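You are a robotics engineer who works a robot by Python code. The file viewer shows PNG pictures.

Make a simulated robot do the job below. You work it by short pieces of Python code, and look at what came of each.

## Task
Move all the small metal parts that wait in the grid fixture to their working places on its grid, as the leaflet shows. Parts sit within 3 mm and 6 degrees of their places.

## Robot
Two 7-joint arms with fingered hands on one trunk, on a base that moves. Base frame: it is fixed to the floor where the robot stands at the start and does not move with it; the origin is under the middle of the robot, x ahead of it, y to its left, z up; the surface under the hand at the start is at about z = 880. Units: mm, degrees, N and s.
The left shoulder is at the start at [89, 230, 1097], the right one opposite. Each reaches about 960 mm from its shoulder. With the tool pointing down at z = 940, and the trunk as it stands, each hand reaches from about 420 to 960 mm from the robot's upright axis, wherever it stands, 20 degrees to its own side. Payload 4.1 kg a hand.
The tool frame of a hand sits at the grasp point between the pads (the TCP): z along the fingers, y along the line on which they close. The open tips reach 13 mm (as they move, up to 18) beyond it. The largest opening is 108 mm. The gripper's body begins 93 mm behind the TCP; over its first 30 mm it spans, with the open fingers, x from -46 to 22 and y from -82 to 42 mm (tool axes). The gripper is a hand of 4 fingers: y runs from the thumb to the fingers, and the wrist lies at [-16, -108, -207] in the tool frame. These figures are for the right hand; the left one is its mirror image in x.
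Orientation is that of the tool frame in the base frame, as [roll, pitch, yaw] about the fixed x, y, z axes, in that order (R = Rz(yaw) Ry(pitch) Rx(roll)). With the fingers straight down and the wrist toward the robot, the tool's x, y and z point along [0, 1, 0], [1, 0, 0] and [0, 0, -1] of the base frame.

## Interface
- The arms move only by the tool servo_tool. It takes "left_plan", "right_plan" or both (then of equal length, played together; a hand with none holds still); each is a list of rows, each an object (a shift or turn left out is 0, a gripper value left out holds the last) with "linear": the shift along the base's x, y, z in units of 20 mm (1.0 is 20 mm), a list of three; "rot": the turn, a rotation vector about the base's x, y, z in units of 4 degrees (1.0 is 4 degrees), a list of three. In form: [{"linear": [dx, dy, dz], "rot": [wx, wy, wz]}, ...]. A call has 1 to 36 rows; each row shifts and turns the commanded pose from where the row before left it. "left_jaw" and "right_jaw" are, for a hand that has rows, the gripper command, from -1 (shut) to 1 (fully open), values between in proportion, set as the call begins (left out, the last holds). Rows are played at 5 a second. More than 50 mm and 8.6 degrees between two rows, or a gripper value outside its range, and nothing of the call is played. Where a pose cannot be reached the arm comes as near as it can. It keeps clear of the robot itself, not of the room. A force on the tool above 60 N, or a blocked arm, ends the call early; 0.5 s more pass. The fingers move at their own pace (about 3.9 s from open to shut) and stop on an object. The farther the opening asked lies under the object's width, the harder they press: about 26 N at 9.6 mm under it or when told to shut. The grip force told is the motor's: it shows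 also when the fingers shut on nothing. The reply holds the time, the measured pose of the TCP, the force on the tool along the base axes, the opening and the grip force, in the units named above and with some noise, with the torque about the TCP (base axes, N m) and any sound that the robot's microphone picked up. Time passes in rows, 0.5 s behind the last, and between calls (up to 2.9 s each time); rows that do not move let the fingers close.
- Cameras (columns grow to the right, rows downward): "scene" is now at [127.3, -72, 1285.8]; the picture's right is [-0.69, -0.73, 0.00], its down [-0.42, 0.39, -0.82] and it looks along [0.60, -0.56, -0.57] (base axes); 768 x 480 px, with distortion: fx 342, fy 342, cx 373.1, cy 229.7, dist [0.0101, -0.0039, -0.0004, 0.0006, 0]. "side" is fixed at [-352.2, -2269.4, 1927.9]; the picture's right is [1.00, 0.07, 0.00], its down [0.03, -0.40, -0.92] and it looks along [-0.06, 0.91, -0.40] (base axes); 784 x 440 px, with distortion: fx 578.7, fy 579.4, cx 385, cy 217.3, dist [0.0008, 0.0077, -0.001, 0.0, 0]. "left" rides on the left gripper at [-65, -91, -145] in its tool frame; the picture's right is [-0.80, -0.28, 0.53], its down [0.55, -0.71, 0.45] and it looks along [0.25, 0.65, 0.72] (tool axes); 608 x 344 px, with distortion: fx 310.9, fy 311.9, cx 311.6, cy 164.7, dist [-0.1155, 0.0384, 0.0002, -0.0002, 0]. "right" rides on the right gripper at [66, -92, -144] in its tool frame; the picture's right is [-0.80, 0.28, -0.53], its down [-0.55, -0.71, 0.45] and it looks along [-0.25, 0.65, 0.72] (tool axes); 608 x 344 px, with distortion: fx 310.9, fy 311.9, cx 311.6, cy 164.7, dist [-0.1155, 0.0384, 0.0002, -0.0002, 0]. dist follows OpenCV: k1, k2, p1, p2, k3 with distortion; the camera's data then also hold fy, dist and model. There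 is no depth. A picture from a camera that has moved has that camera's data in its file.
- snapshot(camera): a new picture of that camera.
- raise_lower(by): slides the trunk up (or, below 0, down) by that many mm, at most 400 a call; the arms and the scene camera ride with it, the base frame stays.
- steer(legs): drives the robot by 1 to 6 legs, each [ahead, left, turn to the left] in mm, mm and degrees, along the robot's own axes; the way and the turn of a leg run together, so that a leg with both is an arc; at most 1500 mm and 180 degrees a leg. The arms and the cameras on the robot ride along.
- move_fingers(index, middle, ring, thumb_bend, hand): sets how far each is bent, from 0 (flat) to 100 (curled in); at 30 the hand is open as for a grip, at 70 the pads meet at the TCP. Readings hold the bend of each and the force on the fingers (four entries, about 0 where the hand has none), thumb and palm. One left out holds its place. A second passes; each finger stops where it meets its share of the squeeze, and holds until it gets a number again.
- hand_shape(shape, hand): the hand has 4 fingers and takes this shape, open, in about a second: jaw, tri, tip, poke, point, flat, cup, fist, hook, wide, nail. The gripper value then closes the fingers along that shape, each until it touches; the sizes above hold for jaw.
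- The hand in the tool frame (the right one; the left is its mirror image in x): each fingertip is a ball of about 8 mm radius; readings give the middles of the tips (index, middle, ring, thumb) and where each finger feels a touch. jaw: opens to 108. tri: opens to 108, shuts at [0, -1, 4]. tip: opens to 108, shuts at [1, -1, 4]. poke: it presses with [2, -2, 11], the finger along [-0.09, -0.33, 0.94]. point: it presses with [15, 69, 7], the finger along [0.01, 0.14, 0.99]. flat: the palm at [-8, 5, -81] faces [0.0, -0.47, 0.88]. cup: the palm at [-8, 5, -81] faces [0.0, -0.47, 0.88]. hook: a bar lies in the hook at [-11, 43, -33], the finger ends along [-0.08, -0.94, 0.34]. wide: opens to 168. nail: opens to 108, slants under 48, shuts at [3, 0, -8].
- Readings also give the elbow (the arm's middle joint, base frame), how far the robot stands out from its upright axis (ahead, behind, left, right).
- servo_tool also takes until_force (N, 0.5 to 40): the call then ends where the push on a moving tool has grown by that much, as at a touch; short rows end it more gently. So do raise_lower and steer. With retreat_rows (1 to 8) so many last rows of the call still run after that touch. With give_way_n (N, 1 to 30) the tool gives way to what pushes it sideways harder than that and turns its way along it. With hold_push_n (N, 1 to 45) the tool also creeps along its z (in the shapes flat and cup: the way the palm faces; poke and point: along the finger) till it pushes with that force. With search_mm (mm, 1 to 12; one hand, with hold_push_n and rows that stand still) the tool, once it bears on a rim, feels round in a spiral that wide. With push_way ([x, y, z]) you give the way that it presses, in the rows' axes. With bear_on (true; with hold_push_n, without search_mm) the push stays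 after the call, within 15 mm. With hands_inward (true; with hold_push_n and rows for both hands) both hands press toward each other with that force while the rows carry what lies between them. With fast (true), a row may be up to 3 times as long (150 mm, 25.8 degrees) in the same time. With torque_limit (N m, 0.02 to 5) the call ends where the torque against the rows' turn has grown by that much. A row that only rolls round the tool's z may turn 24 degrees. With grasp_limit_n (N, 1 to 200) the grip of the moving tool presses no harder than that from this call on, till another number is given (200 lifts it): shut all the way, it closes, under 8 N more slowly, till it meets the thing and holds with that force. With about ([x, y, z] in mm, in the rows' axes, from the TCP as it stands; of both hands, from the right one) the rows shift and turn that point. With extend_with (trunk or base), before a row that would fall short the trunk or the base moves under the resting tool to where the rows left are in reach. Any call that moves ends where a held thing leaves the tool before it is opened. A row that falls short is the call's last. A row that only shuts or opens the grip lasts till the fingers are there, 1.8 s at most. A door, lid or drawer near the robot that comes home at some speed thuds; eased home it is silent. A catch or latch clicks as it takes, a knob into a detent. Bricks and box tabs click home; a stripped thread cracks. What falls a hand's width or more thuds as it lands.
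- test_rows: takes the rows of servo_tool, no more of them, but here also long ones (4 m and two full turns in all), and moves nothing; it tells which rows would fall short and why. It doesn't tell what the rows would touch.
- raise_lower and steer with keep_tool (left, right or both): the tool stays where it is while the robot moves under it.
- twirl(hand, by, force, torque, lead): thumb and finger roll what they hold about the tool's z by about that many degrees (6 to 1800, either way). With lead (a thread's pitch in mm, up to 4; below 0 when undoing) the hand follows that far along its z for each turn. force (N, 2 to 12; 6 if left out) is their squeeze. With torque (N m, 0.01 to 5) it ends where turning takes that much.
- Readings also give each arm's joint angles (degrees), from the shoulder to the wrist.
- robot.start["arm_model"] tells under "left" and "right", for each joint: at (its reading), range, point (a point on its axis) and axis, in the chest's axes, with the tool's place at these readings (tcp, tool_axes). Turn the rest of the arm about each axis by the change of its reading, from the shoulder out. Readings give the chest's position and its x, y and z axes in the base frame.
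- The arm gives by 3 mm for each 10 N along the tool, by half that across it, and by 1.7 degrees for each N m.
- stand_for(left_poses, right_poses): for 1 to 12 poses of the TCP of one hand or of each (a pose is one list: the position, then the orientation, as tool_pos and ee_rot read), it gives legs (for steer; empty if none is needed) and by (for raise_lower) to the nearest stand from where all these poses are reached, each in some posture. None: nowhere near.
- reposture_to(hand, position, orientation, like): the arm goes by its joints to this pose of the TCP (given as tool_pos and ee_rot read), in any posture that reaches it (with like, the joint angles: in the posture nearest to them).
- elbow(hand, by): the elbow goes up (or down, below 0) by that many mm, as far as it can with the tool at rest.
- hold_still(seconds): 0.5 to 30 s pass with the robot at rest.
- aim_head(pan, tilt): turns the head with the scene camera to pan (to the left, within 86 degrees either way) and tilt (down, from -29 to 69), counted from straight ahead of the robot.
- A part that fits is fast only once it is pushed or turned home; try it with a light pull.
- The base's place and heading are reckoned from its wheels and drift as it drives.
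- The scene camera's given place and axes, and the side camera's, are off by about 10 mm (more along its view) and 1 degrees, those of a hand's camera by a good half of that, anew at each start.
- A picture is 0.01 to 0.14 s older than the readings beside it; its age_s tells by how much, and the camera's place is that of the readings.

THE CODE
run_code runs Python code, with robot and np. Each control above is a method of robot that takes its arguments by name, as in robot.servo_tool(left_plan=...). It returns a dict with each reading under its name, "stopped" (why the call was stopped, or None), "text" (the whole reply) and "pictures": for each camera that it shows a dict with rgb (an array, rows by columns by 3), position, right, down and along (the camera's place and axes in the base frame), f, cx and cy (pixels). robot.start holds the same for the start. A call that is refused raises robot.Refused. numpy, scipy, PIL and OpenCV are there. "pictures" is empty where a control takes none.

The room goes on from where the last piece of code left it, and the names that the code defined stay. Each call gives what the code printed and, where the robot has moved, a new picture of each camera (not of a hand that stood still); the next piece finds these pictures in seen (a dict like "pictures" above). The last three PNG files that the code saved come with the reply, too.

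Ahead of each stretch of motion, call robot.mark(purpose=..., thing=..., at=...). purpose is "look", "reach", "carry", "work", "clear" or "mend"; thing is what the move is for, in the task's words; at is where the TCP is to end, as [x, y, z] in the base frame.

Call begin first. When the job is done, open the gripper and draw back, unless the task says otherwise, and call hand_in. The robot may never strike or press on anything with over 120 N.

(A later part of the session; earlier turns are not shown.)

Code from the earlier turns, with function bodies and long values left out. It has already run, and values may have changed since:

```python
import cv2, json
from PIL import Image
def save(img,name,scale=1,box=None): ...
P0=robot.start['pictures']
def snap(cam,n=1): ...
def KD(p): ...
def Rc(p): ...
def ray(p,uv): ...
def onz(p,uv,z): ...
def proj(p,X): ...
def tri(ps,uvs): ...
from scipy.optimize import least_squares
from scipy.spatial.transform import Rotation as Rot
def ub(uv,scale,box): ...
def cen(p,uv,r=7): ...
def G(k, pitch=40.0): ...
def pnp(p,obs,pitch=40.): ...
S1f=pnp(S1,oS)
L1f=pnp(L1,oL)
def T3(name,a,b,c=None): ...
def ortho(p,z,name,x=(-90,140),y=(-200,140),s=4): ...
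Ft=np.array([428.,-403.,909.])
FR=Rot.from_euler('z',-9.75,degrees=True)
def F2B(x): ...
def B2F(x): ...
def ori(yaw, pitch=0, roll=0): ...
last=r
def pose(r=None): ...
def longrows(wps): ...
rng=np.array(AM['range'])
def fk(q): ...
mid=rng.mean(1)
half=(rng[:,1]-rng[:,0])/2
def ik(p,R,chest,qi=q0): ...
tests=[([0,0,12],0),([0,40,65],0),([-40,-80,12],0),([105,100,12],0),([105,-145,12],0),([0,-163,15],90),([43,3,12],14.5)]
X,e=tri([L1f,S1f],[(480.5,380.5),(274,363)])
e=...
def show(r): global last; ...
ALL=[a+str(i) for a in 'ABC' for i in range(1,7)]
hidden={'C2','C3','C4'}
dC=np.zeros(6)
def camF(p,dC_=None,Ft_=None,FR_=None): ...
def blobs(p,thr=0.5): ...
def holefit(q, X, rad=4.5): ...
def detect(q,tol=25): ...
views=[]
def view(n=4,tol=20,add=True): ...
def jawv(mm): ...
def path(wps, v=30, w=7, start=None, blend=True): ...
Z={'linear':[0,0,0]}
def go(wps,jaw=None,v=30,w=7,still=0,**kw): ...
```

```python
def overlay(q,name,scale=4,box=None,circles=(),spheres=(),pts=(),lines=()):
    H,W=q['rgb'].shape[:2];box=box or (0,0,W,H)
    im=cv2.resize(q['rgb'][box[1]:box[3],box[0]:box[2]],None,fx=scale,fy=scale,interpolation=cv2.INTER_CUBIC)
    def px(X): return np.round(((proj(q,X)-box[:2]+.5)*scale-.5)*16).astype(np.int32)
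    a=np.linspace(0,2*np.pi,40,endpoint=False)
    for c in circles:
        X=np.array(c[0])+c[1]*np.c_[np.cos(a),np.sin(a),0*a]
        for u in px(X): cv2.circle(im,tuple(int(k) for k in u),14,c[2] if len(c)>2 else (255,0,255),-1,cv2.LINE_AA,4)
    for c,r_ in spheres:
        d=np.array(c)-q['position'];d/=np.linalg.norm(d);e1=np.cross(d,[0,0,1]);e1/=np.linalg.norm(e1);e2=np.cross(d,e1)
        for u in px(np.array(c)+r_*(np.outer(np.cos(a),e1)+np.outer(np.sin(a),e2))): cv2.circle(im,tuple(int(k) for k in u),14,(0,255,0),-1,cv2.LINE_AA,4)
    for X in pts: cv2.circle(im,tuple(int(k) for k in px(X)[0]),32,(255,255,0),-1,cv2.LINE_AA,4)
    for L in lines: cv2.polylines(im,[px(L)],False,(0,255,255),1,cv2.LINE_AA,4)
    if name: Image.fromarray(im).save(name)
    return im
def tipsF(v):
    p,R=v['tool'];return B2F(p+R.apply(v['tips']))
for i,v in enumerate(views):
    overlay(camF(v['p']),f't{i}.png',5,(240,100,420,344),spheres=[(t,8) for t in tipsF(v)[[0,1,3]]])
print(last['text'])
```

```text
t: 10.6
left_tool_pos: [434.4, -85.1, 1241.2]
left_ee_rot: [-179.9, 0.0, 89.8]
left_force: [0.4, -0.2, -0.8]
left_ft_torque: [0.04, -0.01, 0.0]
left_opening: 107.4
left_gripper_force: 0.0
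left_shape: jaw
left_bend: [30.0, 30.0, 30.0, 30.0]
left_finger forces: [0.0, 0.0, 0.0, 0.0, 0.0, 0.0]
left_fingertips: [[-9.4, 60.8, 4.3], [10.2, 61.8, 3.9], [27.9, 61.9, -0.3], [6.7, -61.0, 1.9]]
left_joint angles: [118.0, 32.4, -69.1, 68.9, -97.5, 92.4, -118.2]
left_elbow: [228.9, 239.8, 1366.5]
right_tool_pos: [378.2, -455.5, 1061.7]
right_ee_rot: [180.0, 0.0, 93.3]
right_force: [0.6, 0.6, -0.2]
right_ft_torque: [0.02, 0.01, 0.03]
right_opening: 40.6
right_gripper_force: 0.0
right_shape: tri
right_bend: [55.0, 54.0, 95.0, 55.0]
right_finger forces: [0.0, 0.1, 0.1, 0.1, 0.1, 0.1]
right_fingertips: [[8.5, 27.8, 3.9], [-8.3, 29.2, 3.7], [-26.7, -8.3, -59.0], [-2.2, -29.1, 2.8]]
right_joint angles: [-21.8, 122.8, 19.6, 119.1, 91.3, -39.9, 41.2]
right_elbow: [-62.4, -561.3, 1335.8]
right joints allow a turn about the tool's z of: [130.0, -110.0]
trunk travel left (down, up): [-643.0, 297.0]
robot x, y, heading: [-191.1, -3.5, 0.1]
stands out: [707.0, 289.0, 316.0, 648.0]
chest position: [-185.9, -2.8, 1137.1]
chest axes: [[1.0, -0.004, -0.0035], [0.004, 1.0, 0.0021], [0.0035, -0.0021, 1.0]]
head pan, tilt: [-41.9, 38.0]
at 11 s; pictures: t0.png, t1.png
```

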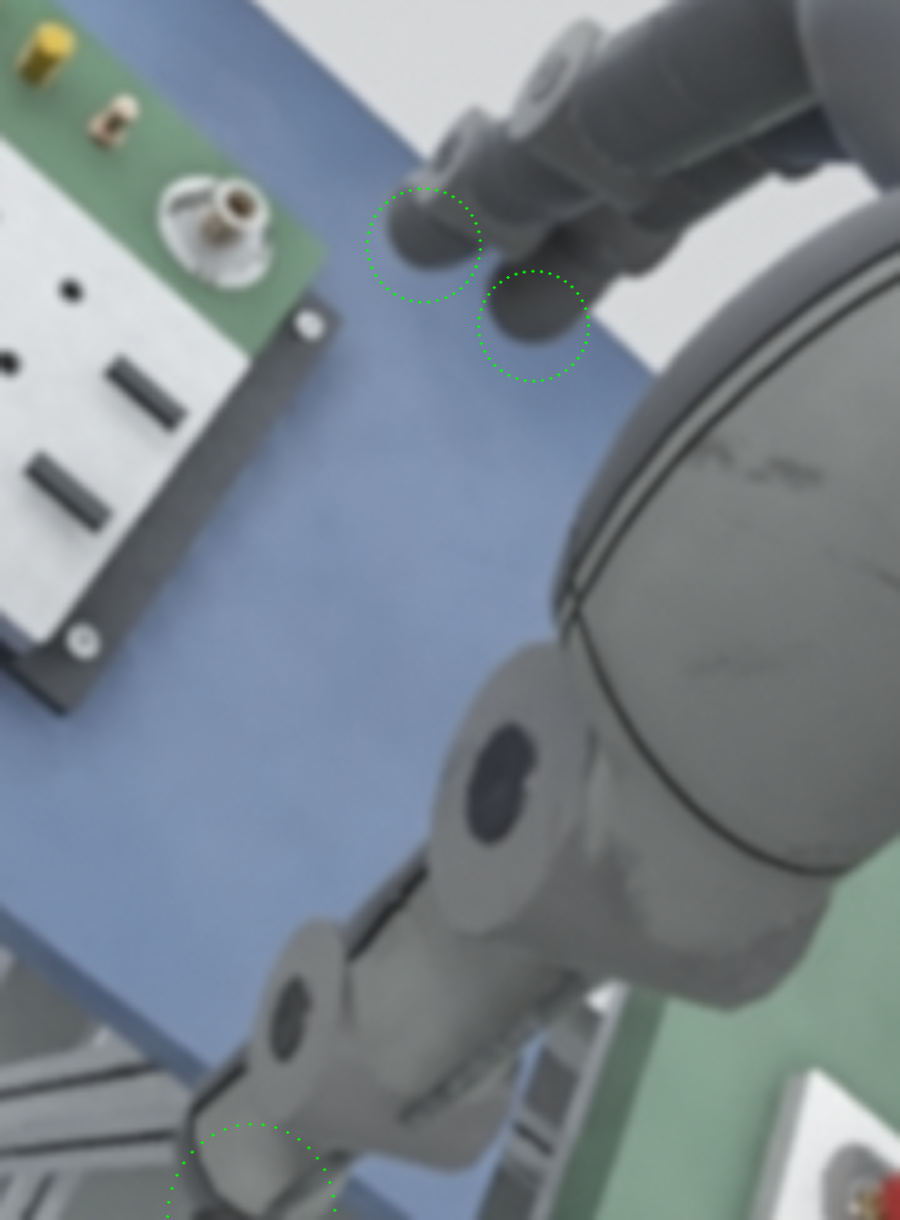

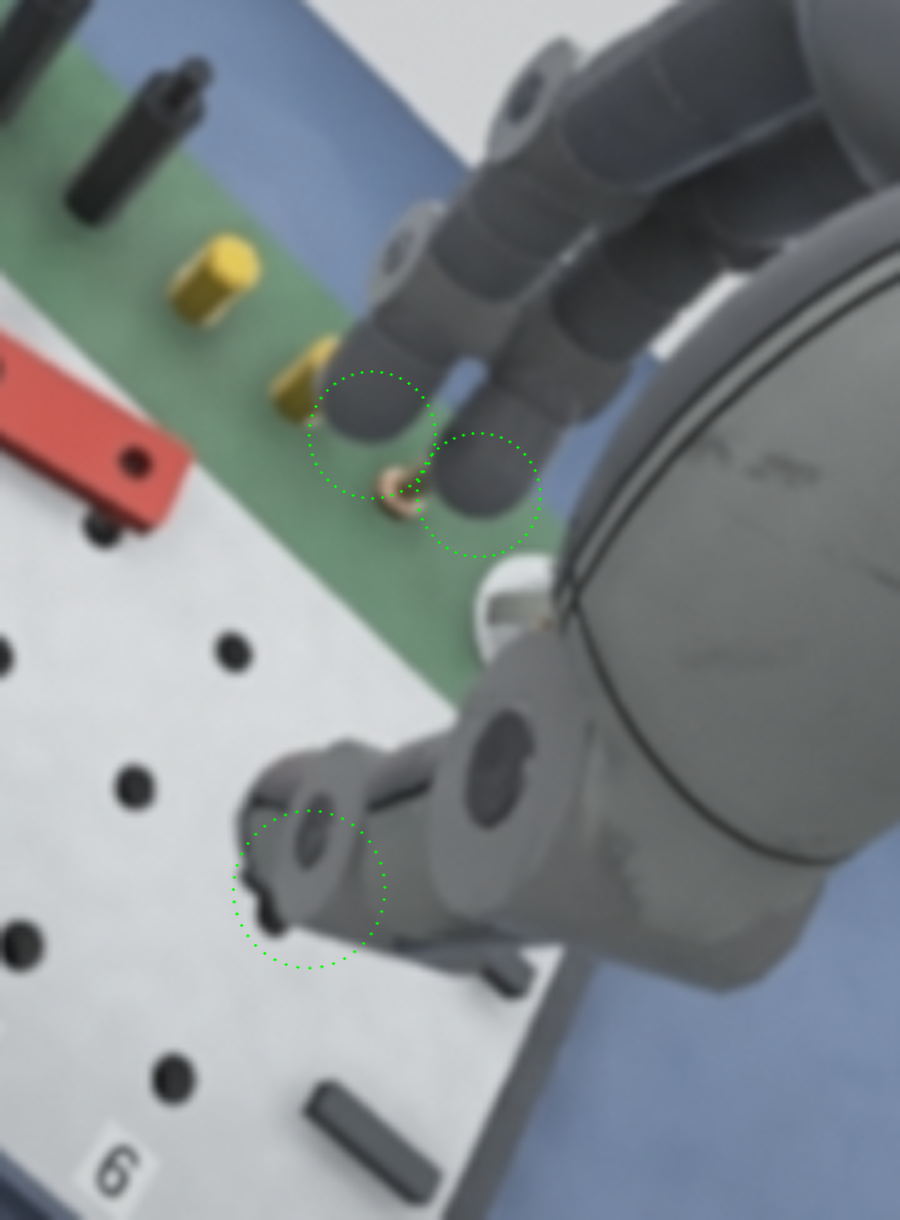

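```python
tipobs=[(0,0,(435,222)),(0,1,(537,292)),(1,0,(373,388)),(1,1,(483,466)),(1,3,(303,822))]
tipobs=[(views[i],j,ub(u,5,(240,100))) for i,j,u in tipobs]
zobs=[(908,4.)]
def calib(vs=None,verbose=True):
    global dC,Ft,FR
    vs=[v for v in (vs or views) if v['o']]
    def un(x): return x[:6],x[6:9],Rot.from_euler('xyz',x[9:12],degrees=True)
    def f(x):
        d,t,R=un(x);res=[]
        for v in vs:
            q=camF(v['p'],d,t,R);ks=list(v['o'])
            res+=list(((proj(q,[G(k) for k in ks])-[v['o'][k] for k in ks])/(.2*np.sqrt(len(ks)))).ravel())
        for v,j,u in tipobs:
            p,Rt=v['tool'];q=camF(v['p'],d,np.zeros(3),Rot.identity())
            res+=list((proj(q,p+Rt.apply(v['tips'][j]))[0]-u)/3.)
        for z,s in zobs: res.append((t[2]-z)/s)
        res+=list(d[:3]/.6)+list(d[3:]/6)+list(x[9:11]/.1)
        return np.array(res)
    s=least_squares(f,np.r_[dC,Ft,FR.as_euler('xyz',degrees=True)],loss='soft_l1')
    dC,Ft,FR=un(s.x)
    print('dC',dC,'Ft',Ft,'FR',s.x[9:],'sd',np.sqrt(np.diag(np.linalg.inv(s.jac.T@s.jac)))[6:9])
    if verbose:
        for v in vs[-12:]: print('  ',len(v['o']),np.mean([onz(camF(v['p']),v['o'][k],0)[0]-G(k) for k in v['o']],0)[:2],end=';')
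        print()
calib()
go([([43,3.6,50],14.5)],jaw=36,v=25,still=1)
v=view();calib()
```

```text
dC [-0.17  0.23 -0.18 -1.29  4.34 -1.83] Ft [ 423.4  -405.39  909.6 ] FR [ 0.   -0.   -9.94] sd [2.74 1.68 2.87]
   15 [-0.02  0.01];   13 [ 0.01 -0.  ];
t 12.5 F [41.24  3.36 47.2 ] ypr [14.24  0.2  -0.1 ] force [ 0.18 -0.48  0.6 ] tq [0.0, -0.02, 0.0] open 36.1 grip 0.1 ff [0.0, 0.0, 0.0, 0.0, 0.0, 0.0] stopped None
    right joints allow a turn about the tool's z of : [50.0, 0.0]
    tips [[8.4, 24.4, 4.2], [-9.0, 26.6, 3.6], [-26.7, -8.3, -59.0], [-2.1, -26.1, 2.6]] q [-53.4, 143.0, 27.7, 107.6, 72.4, -16.9, 65.3] chest [-184.5, -2.0, 1137.2]
7 ['A1', 'A2', 'B1', 'B2', 'B3', 'C1', 'C5']
rms 0.05294368098007652 fixture at [ 427.37 -402.97  910.1 ] [ 0.33 -0.17 -9.77]
mean offset seen-minus-model [-0.95 -0.11  0.  ]
dC [-0.4   0.07 -0.1  -0.79  3.4  -2.77] Ft [ 421.96 -404.85  910.11] FR [ 0.02  0.01 -9.95] sd [2.76 1.61 3.  ]
   15 [-0.42 -0.06];   13 [0.37 0.07];   7 [-0.08 -0.01];
at 12 s; pictures: scene, right, side
```

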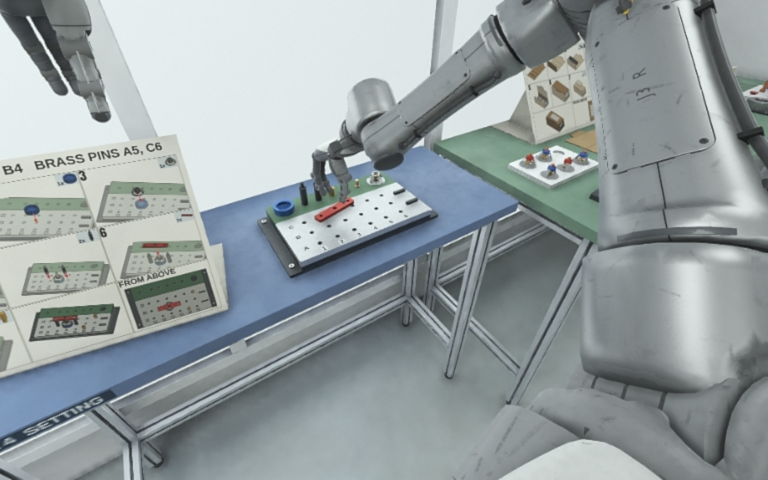

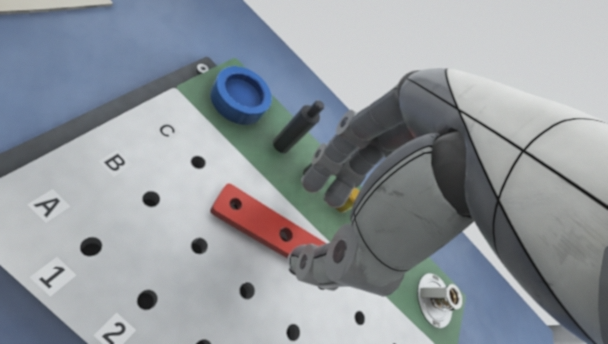

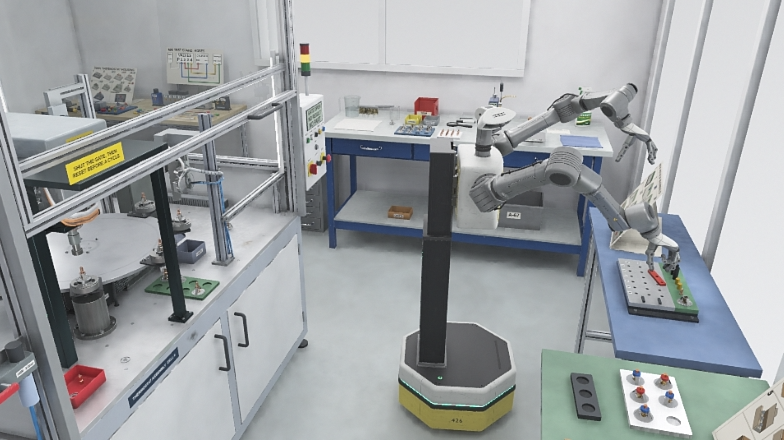

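```python
def camT(v):
    p,R=v['tool'];return camF(v['p'],dC,p,R)
def onx(q,uv,x):
    d=ray(q,uv);return q['position']+d*((x-q['position'][0])/d[:,0])[:,None]
q=camT(views[1])
for n,u in (('DIP',(400,252)),('PIP',(525,98)),('PIPback',(495,120)),('thumbIP',(315,830)),('thumbMP',(500,768))):
    print(n,onx(q,ub(u,5,(240,100)),18 if 'th' not in n else 8),onx(q,ub(u,5,(240,100)),21 if 'th' not in n else 5))
q=camT(views[0])
for n,u in (('DIP',(455,150)),('PIP',(548,72))):
    print(n,onx(q,ub(u,5,(240,100)),20),onx(q,ub(u,5,(240,100)),23))
sd=snap('side',6);save(sd,'side.png',8,(600,190,720,310))
save(views[-1]['p'],'t.png',4,(180,50,440,320))
print(last['right_elbow'])
```

```text
DIP [[ 18.    36.53 -11.07]] [[ 21.    28.27 -19.29]]
PIP [[ 18.    48.8  -32.17]] [[ 21.    39.78 -39.07]]
PIPback [[ 18.    50.21 -25.63]] [[ 21.    41.09 -32.94]]
thumbIP [[  8.   -38.37 -18.69]] [[  5.   -35.41 -12.28]]
thumbMP [[  8.   -39.52 -47.3 ]] [[  5.   -36.61 -42.37]]
DIP [[ 20.   44.4 -24. ]] [[ 23.    35.23 -31.9 ]]
PIP [[ 20.    42.68 -42.96]] [[ 23.    33.62 -49.62]]
[66.8, -492.2, 1348.4]
at 12 s; pictures: side.png, t.png
```

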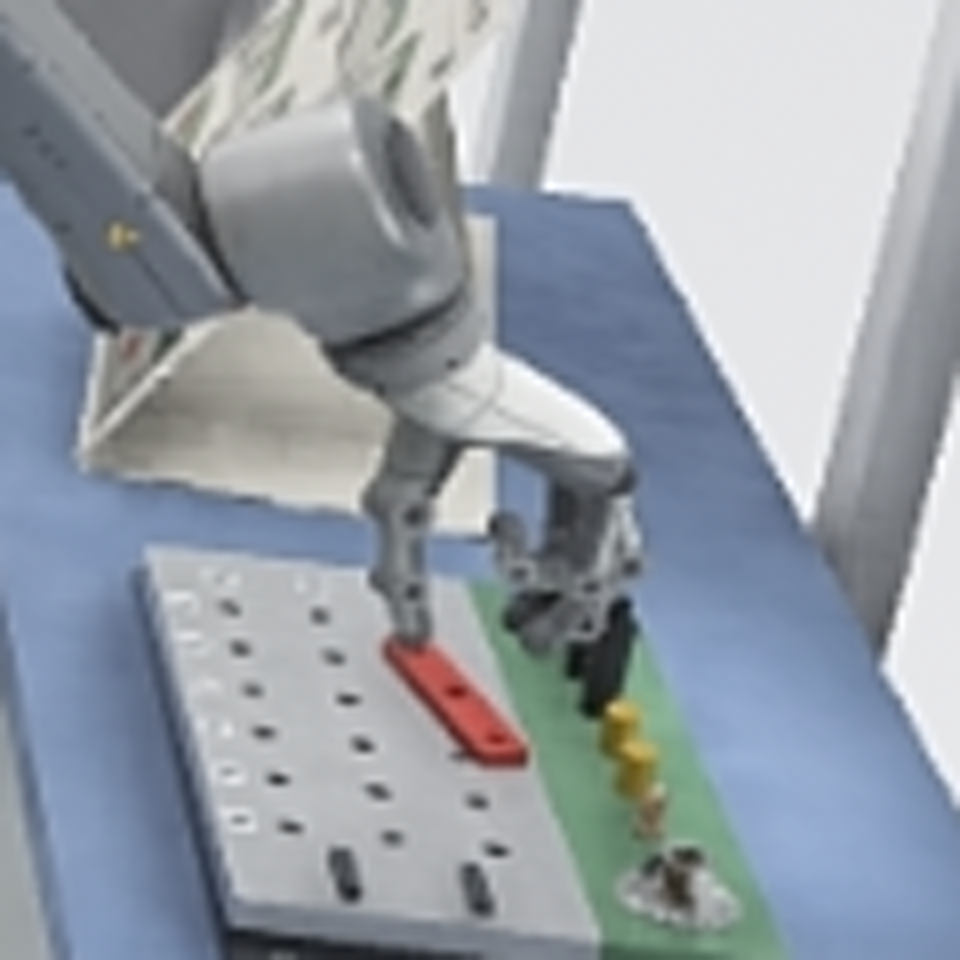

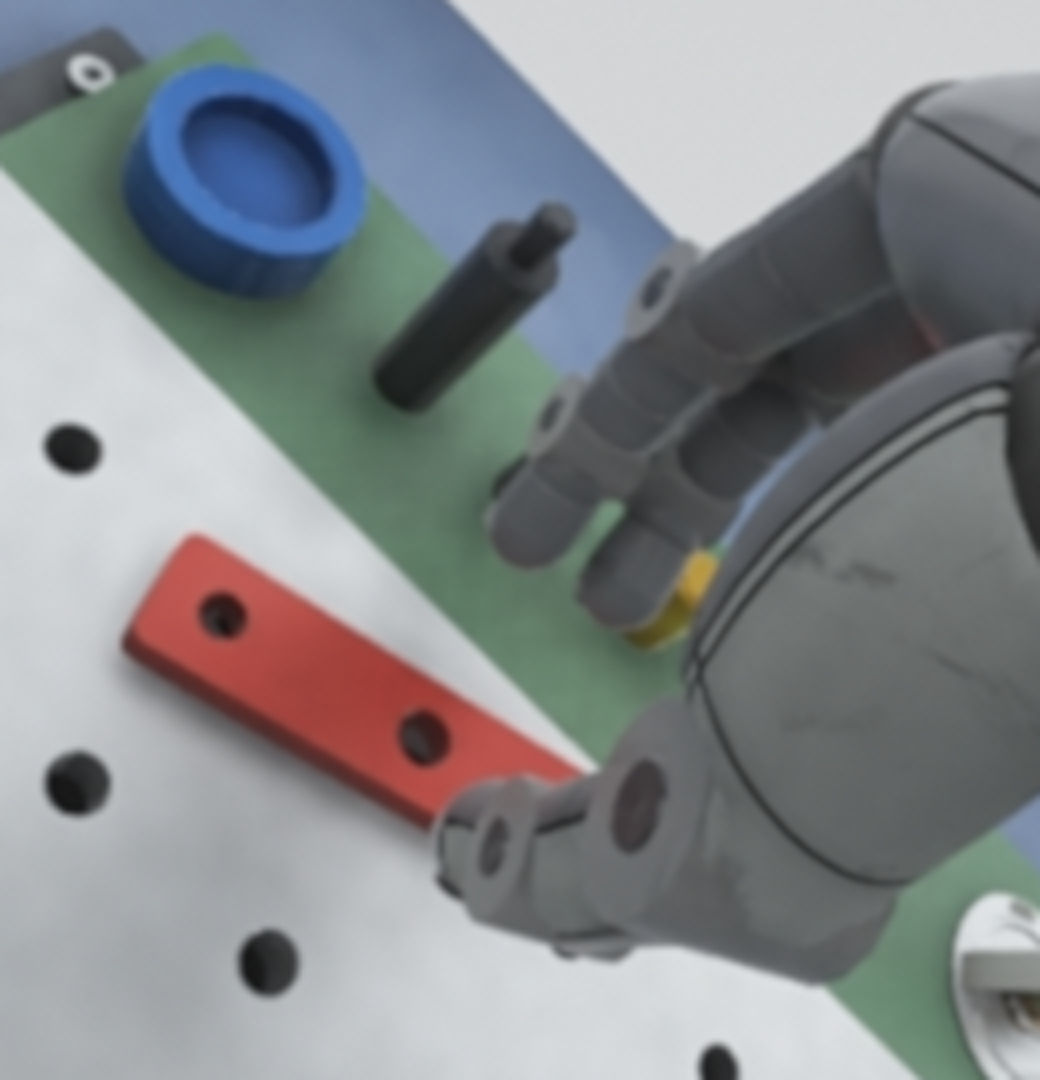

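```python
show(robot.elbow(hand='right',by=-200));print(last['right_elbow'])
v=view();calib()
n_=np.array([np.cos(np.radians(14.5)),np.sin(np.radians(14.5)),0])
sc=np.array([43,3.6,0])-2*n_
go([(sc+[0,0,24],14.5)],jaw=33,v=10,still=1)
v=view();calib()
overlay(camF(v['p']),'t.png',4,(180,50,440,320),spheres=[(t,8) for t in tipsF(v)[[0,1,3]]],circles=[(t*[1,1,0]+[0,0,8],8) for t in tipsF(v)[[0,1,3]]])
```

```text
t 13.5 F [43.12  3.27 46.59] ypr [14.25  0.19 -0.22] force [ 0.93 -0.65 -0.5 ] tq [-0.03, -0.01, 0.02] open 36.1 grip 0.1 ff [0.0, 0.0, 0.1, 0.1, 0.0, 0.0] stopped None
    right hand out of reach, approached as far as the arm can : row 1
    tips [[8.4, 24.4, 4.2], [-9.0, 26.6, 3.6], [-26.7, -8.3, -59.0], [-2.1, -26.1, 2.6]] q [-64.2, 136.6, 45.3, 107.1, 73.4, -27.2, 58.2] chest [-184.3, -2.0, 1136.8]
[55.1, -524.4, 1311.2]
7 ['A1', 'A2', 'B1', 'B2', 'B3', 'C1', 'C5']
rms 0.04675953731506785 fixture at [ 427.25 -402.88  910.1 ] [ 0.35 -0.18 -9.78]
mean offset seen-minus-model [-0.2   0.06  0.  ]
dC [-0.41  0.05 -0.1  -0.74  3.37 -2.81] Ft [ 421.84 -404.8   910.14] FR [ 0.02  0.01 -9.94] sd [2.75 1.6  3.  ]
   15 [-0.46 -0.05];   13 [0.42 0.06];   7 [ 0.01 -0.04];   7 [-0.11  0.03];
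t 14.7 F [40.86  3.52 24.67] ypr [14.34 -0.21  0.18] force [0.57 0.2  0.3 ] tq [0.04, 0.02, 0.02] open 35.5 grip 0.0 ff [0.0, 0.1, 0.0, 0.0, 0.0, 0.1] stopped None
    right joints allow a turn about the tool's z of : [50.0, 0.0]
    tips [[8.7, 24.3, 3.7], [-8.8, 25.2, 4.2], [-26.7, -8.3, -59.0], [-2.5, -24.8, 2.7]] q [-63.4, 138.7, 38.9, 107.2, 66.1, -21.5, 66.3] chest [-184.7, -1.8, 1136.6]
7 ['A1', 'A2', 'B1', 'B2', 'B3', 'C1', 'C5']
rms 0.07742966881780879 fixture at [ 427.87 -404.14  911.09] [ 0.42 -0.17 -9.78]
mean offset seen-minus-model [ 1.21 -1.01  0.  ]
dC [-0.    0.4  -0.73 -1.97  5.11 -1.77] Ft [ 422.79 -406.47  909.43] FR [-0.06  0.   -9.33] sd [2.56 1.53 2.74]
   15 [-0.36 -0.01];   13 [0.47 0.05];   7 [-0.21  0.1 ];   7 [-0.33  0.17];   7 [ 0.79 -0.73];
at 15 s; pictures: scene, right, side, t.png
```

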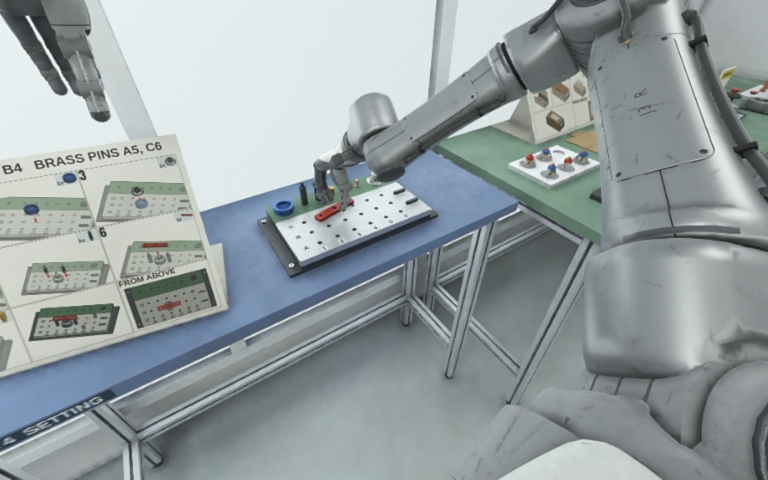

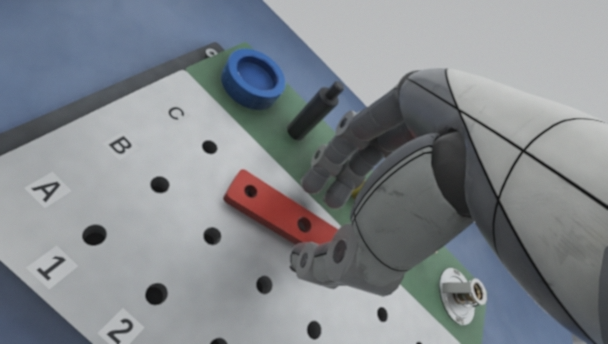

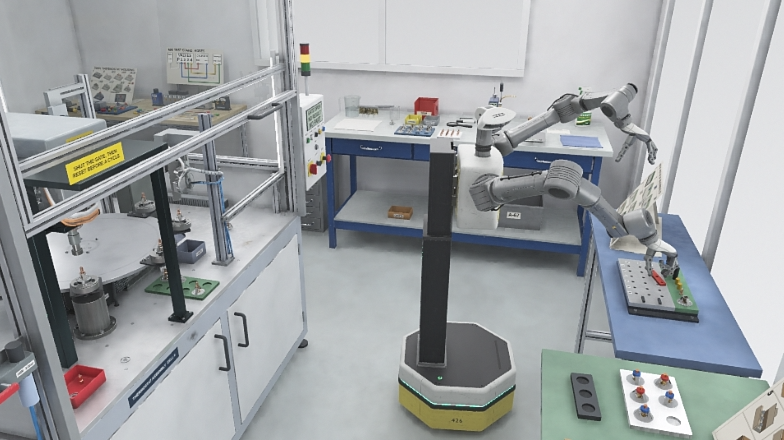

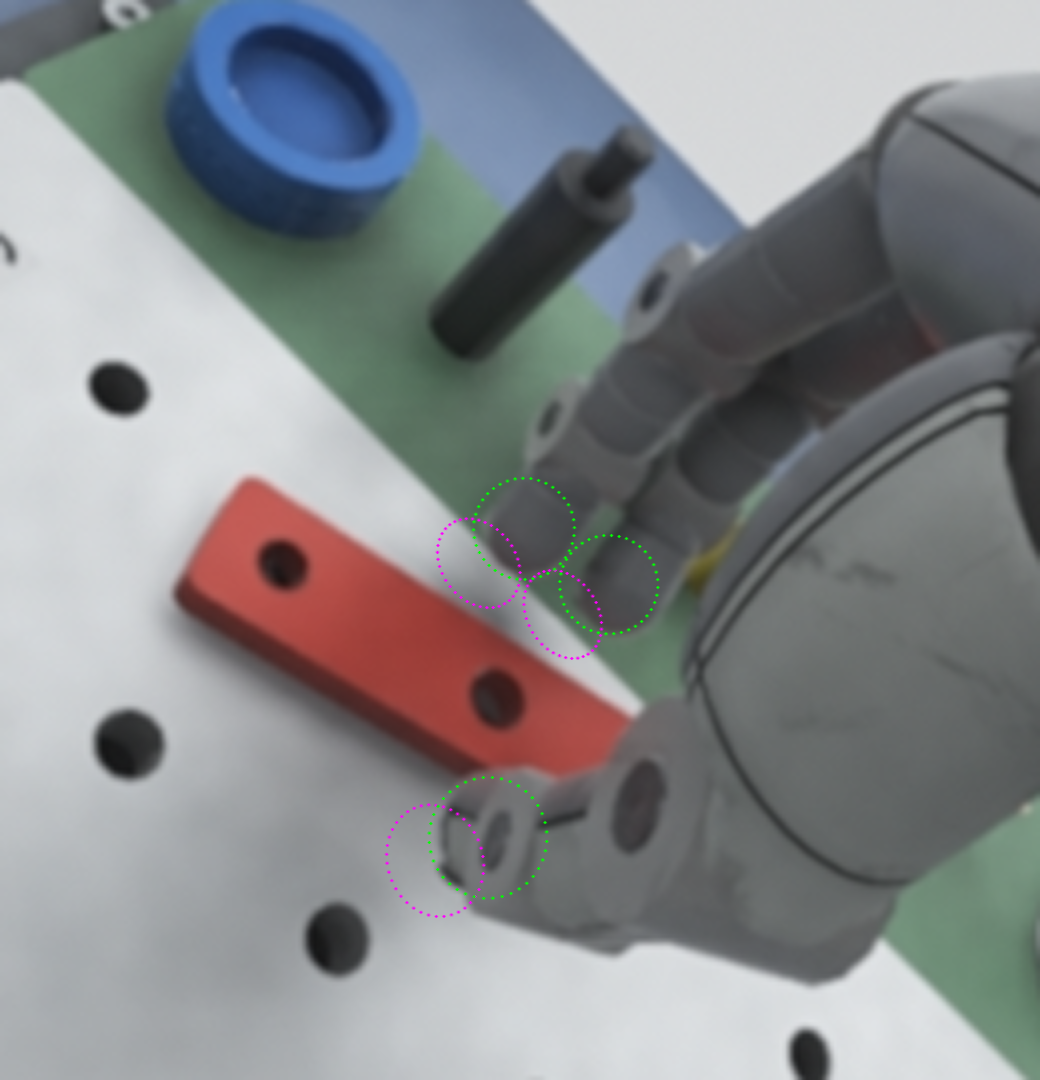

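```python
def calib(vs=None,verbose=True):
    global dC,Ft,FR
    vs=[v for v in (vs or views) if 'q' in v]
    def un(x): return x[:6],x[6:9],Rot.from_euler('xyz',x[9:12],degrees=True)
    def dv(v,d,t,R):
        q=camF(v['p'],d,t,R);c=np.array([0,40,190.])
        return (v['q']['position']+c@Rc(v['q']))-(q['position']+c@Rc(q)),Rot.from_matrix(Rc(v['q']).T@Rc(q)).as_rotvec(degrees=True)
    def f(x):
        d,t,R=un(x);res=[]
        for v in vs:
            a,b=dv(v,d,t,R);res+=list(a/.6)+list(b/.15)
        for v,j,u in tipobs:
            p,Rt=v['tool'];q=camF(v['p'],d,np.zeros(3),Rot.identity())
            res+=list((proj(q,p+Rt.apply(v['tips'][j]))[0]-u)/3.)
        for z,s in zobs: res.append((t[2]-z)/s)
        res+=list(d[:3]/.6)+list(d[3:]/6)+list(x[9:11]/.1)
        return np.array(res)
    s=least_squares(f,np.r_[dC,Ft,FR.as_euler('xyz',degrees=True)],loss='soft_l1')
    dC,Ft,FR=un(s.x)
    print('dC',dC,'Ft',Ft,'FR',s.x[9:],'sd',np.sqrt(np.diag(np.linalg.inv(s.jac.T@s.jac)))[6:9])
    if verbose:
        for v in vs[-10:]: print('  ',len(v['o']),*dv(v,dC,Ft,FR))
calib()
for yaw in (90,-90):
    t=robot.test_rows(right_plan=longrows([(F2B([43,3.6,12]),ori(14.5)),(F2B([43,3.6,50]),ori(14.5)),(F2B([0,-163,50]),ori(yaw)),(F2B([0,-163,15]),ori(yaw)),(F2B([0,-163,80]),ori(yaw)),(F2B([105,100,80]),ori(0)),(F2B([105,100,12]),ori(0)),(F2B([0,0,60]),ori(0)),(F2B([0,0,12]),ori(0)),(F2B([105,-145,20]),ori(0)),(F2B([0,0,80]),ori(0)),(F2B([0,40,80]),ori(0)),(F2B([-40,-80,12]),ori(0))]))
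    print(yaw,t['text'])
ch=np.array(last['chest position']);p,R=pose()
for j1 in range(-60,101,15):
    sols=[]
    for qi in ([138,39,107,66,-21,66],[78,-45,113,59,-59,45]):
        def f(q):
            a,b,_=fk(np.r_[j1,q]);return np.r_[a+ch-p,(b*R.inv()).as_rotvec(degrees=True)*3]
        s=least_squares(f,qi);sols.append((np.round(s.x),round(s.cost,1),np.round(fk(np.r_[j1,s.x])[2][3]+ch)))
    print(j1,*sols[0],'|',*sols[1])
```

```text
dC [-0.26  0.13 -0.24 -1.05  4.01 -2.32] Ft [ 422.34 -405.4   909.99] FR [-0.01  0.   -9.84] sd [2.67 1.55 2.9 ]
   15 [ 0.48  0.28 -0.35] [-0.11 -0.09  0.05]
   13 [-0.56 -0.5   0.05] [ 0.09 -0.12  0.06]
   7 [ 0.18 -0.16  0.37] [ 0.03  0.06 -0.05]
   7 [ 0.32 -0.21  0.37] [ 0.01  0.07 -0.04]
   7 [-0.58  0.81 -0.56] [-0.06  0.06 -0.03]
90 right hand would fall short: row 3, 4, 5, 6, 7, 8 (row 3: joint 1, 5 at its end (1 is at the shoulder); short by 67.0 mm and 29.0 degrees; another posture of the arm reaches the last pose; with extend_with the robot looks for a place from which the rows are in reach)
right fingertips at the last pose, as now bent (base frame): [[395.0, -472.0, 918.0], [393.0, -490.0, 918.0], [358.0, -502.0, 982.0], [345.0, -474.0, 919.0]]
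-90 right hand would fall short: row 6, 7, 8 (row 6: joint 1, 2 at its end (1 is at the shoulder); short by 77.0 mm and 24.0 degrees; another posture of the arm reaches the last pose; with extend_with the robot looks for a place from which the rows are in reach)
right fingertips at the last pose, as now bent (base frame): [[395.0, -472.0, 918.0], [393.0, -490.0, 918.0], [358.0, -502.0, 982.0], [345.0, -474.0, 919.0]]
-60 [142.  31. 106.  64. -16.  71.] 0.0 [  75. -501. 1327.] | [142.  31. 106.  64. -16.  71.] 0.0 [  75. -501. 1327.]
-45 [169.   4. 109. 133.   9.  26.] 131.0 [ 127. -345. 1405.] | [169.   4. 109. 133.   9.  26.] 131.0 [ 127. -345. 1405.]
-30 [145.  -3. 118.  32.  -7. 107.] 4197.5 [  15. -471. 1410.] | [145.  -3. 118.  32.  -7. 107.] 4197.5 [  15. -471. 1410.]
-15 [108.  -7. 125.  36. -19.  75.] 7135.8 [ -94. -607. 1243.] | [108.  -7. 125.  36. -19.  75.] 7135.8 [ -94. -607. 1243.]
0 [ 77.  -7. 125.  44. -41.  46.] 4365.3 [ -87. -610. 1047.] | [ 77.  -7. 125.  44. -41.  46.] 4365.3 [ -87. -610. 1047.]
15 [ 62.  -7. 120.  48. -66.  33.] 1242.7 [ -11. -569.  972.] | [ 62.  -7. 120.  48. -66.  33.] 1242.7 [ -11. -569.  972.]
30 [ 50. 172. 261. 225. -70.  19.] 886.1 [  26. -526.  925.] | [ 51.  -7. 111.  48. -90.  26.] 0.0 [  80. -517.  954.]
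45 [ 60. 152. 268. 237. -72.  25.] 0.0 [  70. -558. 1023.] | [ 80. -46. 113.  61. -59.  45.] 0.0 [  50. -589. 1127.]
60 [ 73. 120. 267. 248. -54.  35.] 0.0 [  60. -585. 1143.] | [ 86. -67. 114.  62. -50.  51.] 0.0 [  51. -587. 1182.]
75 [ 77.  95. 266. 253. -42.  40.] 0.0 [  64. -577. 1212.] | [ 88. -87. 114.  62. -43.  55.] 0.0 [  55. -580. 1220.]
90 [  -8.  109.  112.  135. -269.   88.] 0.0 [ 263. -106. 1109.] | [  87. -107.  114.   61.  -37.   60.] 0.0 [  61. -569. 1254.]
at 15 s; pictures: scene, side
```

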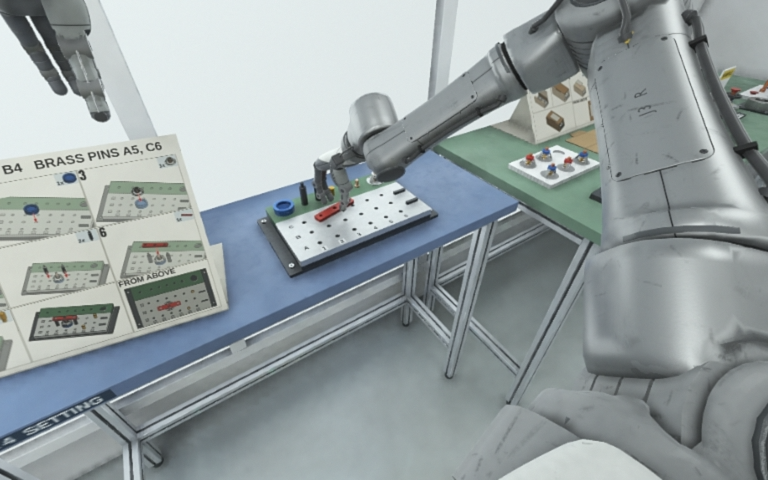

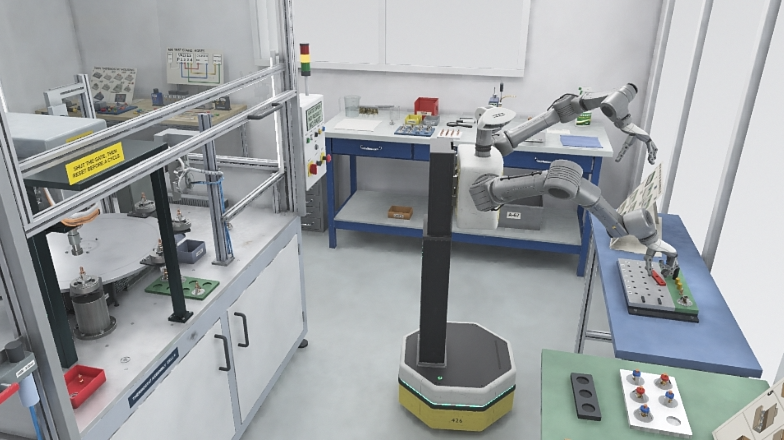

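```python
qn=np.array(last['right_joint angles'])
def iknear(p,R,qi,ch):
    def f(q):
        a,b,_=fk(q);return np.r_[a+ch-p,(b*R.inv()).as_rotvec(degrees=True)*3,(q-qi)*.02]
    s=least_squares(f,qi,bounds=(rng[:,0],rng[:,1]));return s.x,s.cost
A=[15,-15,135];B_=[35,0,135]
print(robot.test_rows(right_plan=longrows([(F2B([40,3,60]),ori(14.5)),(F2B(A),ori(14.5))]))['text'])
qa,c=iknear(F2B(A),ori(14.5),qn,ch);print(qa,c)
for like in ([45,80,-46,113,61,-59,45],[55,75,-35,115,70,-80,45]):
  qb,c=iknear(F2B(B_),ori(14.5),np.array(like,float),ch);print(qb,c)
  for s in np.linspace(0,1,7):
    a,b,pts=fk(qa+(qb-qa)*s);print(B2F(a+ch),b.apply([0,0,1]),pts[3]+ch)
```

```text
every row is in reach
right fingertips at the last pose, as now bent (base frame): [[458.0, -411.0, 1041.0], [461.0, -429.0, 1041.0], [430.0, -450.0, 1105.0], [411.0, -426.0, 1042.0]]
[-50.95 129.33  45.44 110.06  89.61 -37.8   42.91] 0.33194614873879424
[ 54.94  84.2  -41.29 113.11  74.01 -69.12  40.68] 0.08584317725456128
[ 15. -15. 135.] [ 0. -0. -1.] [   6.55 -540.79 1331.71]
[  4.69 -98.33 175.31] [ 0.06 -0.05 -1.  ] [ -46.37 -563.72 1325.87]
[  -9.77 -151.99  183.55] [ 0.08 -0.04 -1.  ] [ -80.22 -586.27 1295.26]
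[ -14.01 -167.05  167.32] [ 0.08  0.   -1.  ] [ -86.19 -604.23 1251.25]
[  -3.29 -141.31  143.73] [ 0.06  0.05 -1.  ] [ -62.02 -612.92 1208.  ]
[ 16.62 -81.1  129.73] [ 0.03  0.06 -1.  ] [ -12.57 -608.25 1179.33]
[ 35.   0. 135.] [-0. -0. -1.] [  51.19 -587.62 1175.6 ]
[ 49.52  80.33 -32.43 112.72  71.91 -74.28  39.12] 0.028241297844132034
[ 15. -15. 135.] [ 0. -0. -1.] [   6.55 -540.79 1331.71]
[   4.12 -100.29  176.46] [ 0.06 -0.05 -1.  ] [ -47.71 -565.87 1322.58]
[ -11.3  -155.6   184.89] [ 0.08 -0.05 -1.  ] [ -82.01 -589.56 1288.14]
[ -16.29 -172.02  168.21] [ 0.08 -0.01 -1.  ] [ -87.56 -607.64 1239.71]
[  -5.59 -146.88  143.83] [ 0.06  0.04 -1.  ] [ -61.92 -615.49 1191.43]
[ 15.27 -85.48 129.27] [ 0.02  0.05 -1.  ] [  -9.63 -608.97 1157.19]
[ 35.   0. 135.] [-0. -0. -1.] [  58.68 -585.41 1147.7 ]
at 15 s; pictures: scene, side
```

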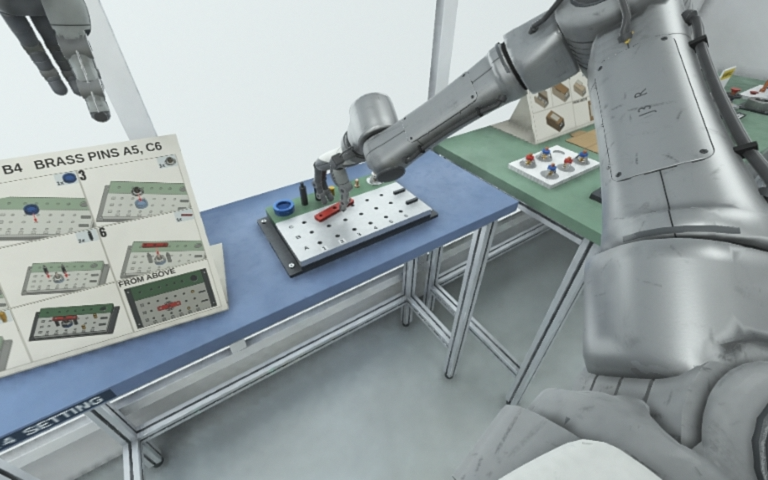

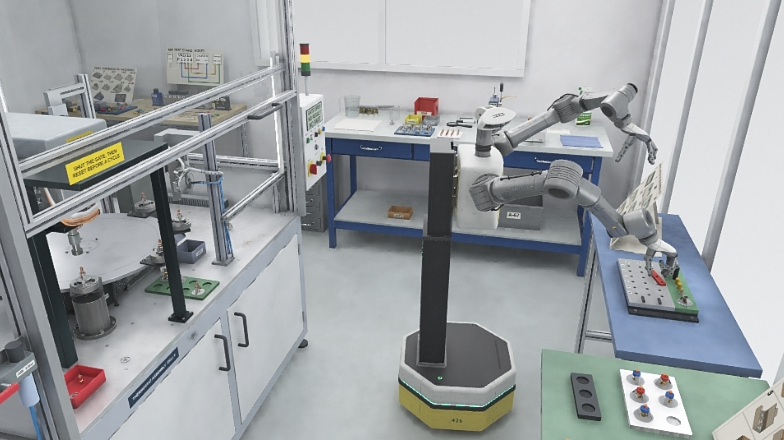

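```python
robot.mark(purpose="mend",thing="arm posture for the red strap",at=F2B(B_).tolist())
go([([38,2,55],14.5),(A,14.5)],v=25)
show(robot.reposture_to(hand='right',position=F2B(B_).tolist(),orientation=ori(14.5).as_euler('xyz',degrees=True).tolist(),like=[55,84,-41,113,74,-69,41]))
v=view();calib()
t=robot.test_rows(right_plan=longrows([(F2B([43,3.6,12]),ori(14.5)),(F2B([43,3.6,50]),ori(14.5)),(F2B([0,-163,50]),ori(90)),(F2B([0,-163,15]),ori(90)),(F2B([0,-163,80]),ori(90)),(F2B([105,100,80]),ori(0)),(F2B([105,100,12]),ori(0)),(F2B([0,0,60]),ori(0)),(F2B([0,0,12]),ori(0)),(F2B([105,-145,20]),ori(0)),(F2B([0,0,80]),ori(0)),(F2B([0,40,80]),ori(0)),(F2B([-40,-80,12]),ori(0))]))
print(t['text'])
```

```text
t 16.2 F [ 16.22 -13.64 134.81] ypr [14.74  0.1   0.21] force [-0.25  0.26  0.6 ] tq [-0.01, 0.0, 0.05] open 35.6 grip 0.1 ff [0.1, 0.0, 0.0, 0.1, 0.0, 0.0] stopped None
    right joints allow a turn about the tool's z of : [80.0, -70.0]
    tips [[8.7, 24.3, 3.7], [-8.8, 25.2, 4.2], [-27.2, -7.6, -58.9], [-2.5, -24.8, 2.7]] q [-43.4, 132.3, 36.4, 110.7, 92.6, -33.9, 42.8] chest [-185.0, -1.9, 1136.7]
t 19.9 F [ 34.68  -0.09 135.21] ypr [14.44  0.1   0.21] force [ 0.87  0.25 -0.6 ] tq [-0.01, 0.01, 0.02] open 35.6 grip 0.0 ff [0.0, 0.1, 0.0, 0.0, 0.0, 0.0] stopped None
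    tips [[8.7, 24.3, 3.7], [-8.8, 25.2, 4.2], [-27.2, -7.6, -58.9], [-2.5, -24.8, 2.7]] q [55.1, 83.7, -39.9, 113.5, 74.0, -70.6, 41.0] chest [-185.8, -2.5, 1136.2]
8 ['A1', 'A2', 'B1', 'B2', 'B3', 'B4', 'C1', 'C5']
rms 0.02699148817527532 fixture at [ 427.74 -402.04  911.91] [ 0.4  -0.14 -9.78]
mean offset seen-minus-model [0.24 0.45 0.  ]
dC [-0.25  0.13 -0.26 -1.05  4.09 -2.25] Ft [ 422.38 -405.34  910.11] FR [-0.01 -0.02 -9.81] sd [2.67 1.53 2.9 ]
   15 [ 0.47  0.27 -0.23] [-0.1  -0.1   0.06]
   13 [-0.59 -0.42  0.22] [ 0.1  -0.13  0.07]
   7 [ 0.14 -0.04  0.56] [ 0.04  0.05 -0.04]
   7 [ 0.28 -0.08  0.56] [ 0.02  0.06 -0.03]
   7 [-0.62  0.93 -0.37] [-0.05  0.05 -0.03]
   8 [ 0.09 -0.33 -1.17] [-0.03  0.02 -0.03]
every row is in reach
right fingertips at the last pose, as now bent (base frame): [[395.0, -472.0, 918.0], [393.0, -490.0, 918.0], [357.0, -502.0, 981.0], [345.0, -475.0, 919.0]]
at 20 s; pictures: scene, right, side
```

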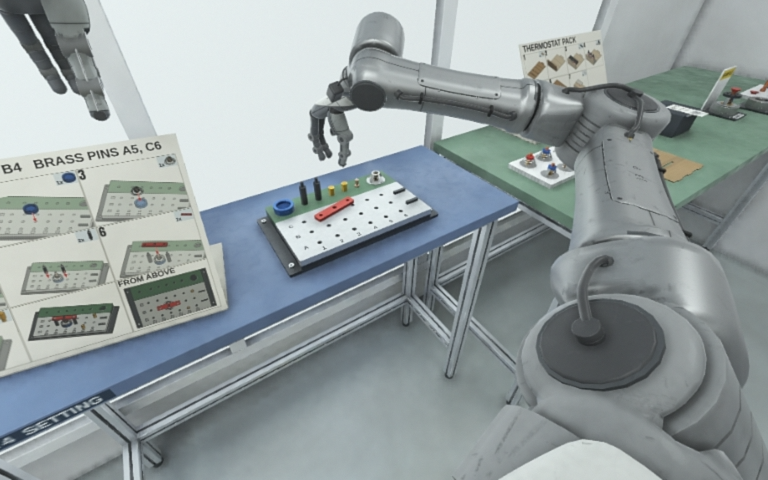

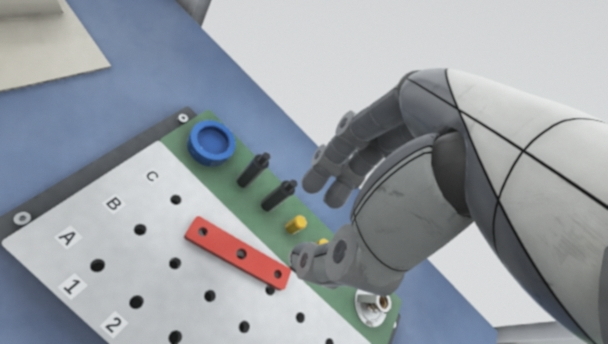

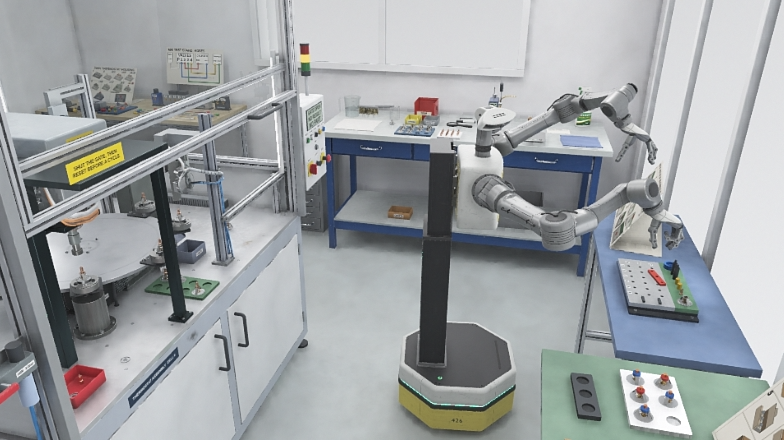

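```python
robot.mark(purpose="reach",thing="red strap",at=F2B([42,3.3,12]).tolist())
sc=np.array([43,3.6,0])-1*n_
go([(sc+[0,0,70],14.5),(sc+[0,0,24],14.5)],v=25)
go([(sc+[0,0,4],14.5)],v=2,until_force=3)
v=view();calib()
overlay(camF(v['p']),'t.png',4,(180,50,440,320),spheres=[(t,8) for t in tipsF(v)[[0,1,3]]])
```

```text
t 21.5 F [41.26  2.2  24.28] ypr [14.31 -0.09 -0.09] force [-0.3  -0.05 -0.3 ] tq [-0.03, -0.01, -0.04] open 35.6 grip 0.0 ff [0.1, 0.1, 0.1, 0.0, 0.0, 0.0] stopped None
    right joints allow a turn about the tool's z of : [140.0, -190.0]
    tips [[8.7, 24.3, 3.7], [-8.8, 25.2, 4.2], [-27.2, -7.6, -58.9], [-2.5, -24.8, 2.7]] q [44.5, 79.3, -43.5, 113.7, 61.0, -61.7, 44.6] chest [-185.7, -2.4, 1136.2]
t 23.3 F [41.65  2.87 17.28] ypr [14.21 -0.29  0.01] force [-0.92 -2.29  1.5 ] tq [0.08, -0.08, -0.07] open 33.7 grip 0.1 ff [0.1, 2.5, 0.0, 0.0, 0.0, 0.1] stopped stopped in row 7 (right hand): the force on the tool changed by as much as was asked; the commanded pose now lies on the row's line, as far along as the tool got
    right_touch : [None, [-4.1, 56.2, -31.2], None, None]
    right joints allow a turn about the tool's z of : [130.0, -190.0]
    stopped in row 7 (right hand) : the force on the tool changed by as much as was asked; the commanded pose now lies on the row's line, as far along as the tool got
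    tips [[8.7, 24.3, 3.7], [-8.9, 23.0, 5.0], [-27.2, -7.6, -58.9], [-2.5, -24.8, 2.7]] q [43.7, 78.9, -43.7, 113.6, 59.9, -61.0, 45.0] chest [-186.0, -2.5, 1136.2]
7 ['A1', 'A2', 'B1', 'B2', 'B3', 'C1', 'C5']
rms 0.08337924218028542 fixture at [ 427.84 -403.47  911.64] [ 0.28 -0.13 -9.83]
mean offset seen-minus-model [ 0.86 -0.3   0.  ]
dC [-0.23  0.14 -0.24 -1.08  4.14 -2.29] Ft [ 422.47 -405.39  910.29] FR [-0.   -0.04 -9.83] sd [2.69 1.54 2.93]
   15 [ 0.43  0.27 -0.14] [-0.11 -0.1   0.06]
   13 [-0.53 -0.46  0.37] [ 0.09 -0.13  0.06]
   7 [ 0.26 -0.09  0.74] [ 0.02  0.05 -0.05]
   7 [ 0.4  -0.14  0.74] [ 0.    0.06 -0.03]
   7 [-0.49  0.88 -0.19] [-0.06  0.05 -0.03]
   8 [ 0.18 -0.39 -0.99] [-0.05  0.02 -0.04]
   7 [-0.36  0.19 -0.71] [0.07 0.01 0.02]
at 23 s; pictures: scene, right, side, t.png
```

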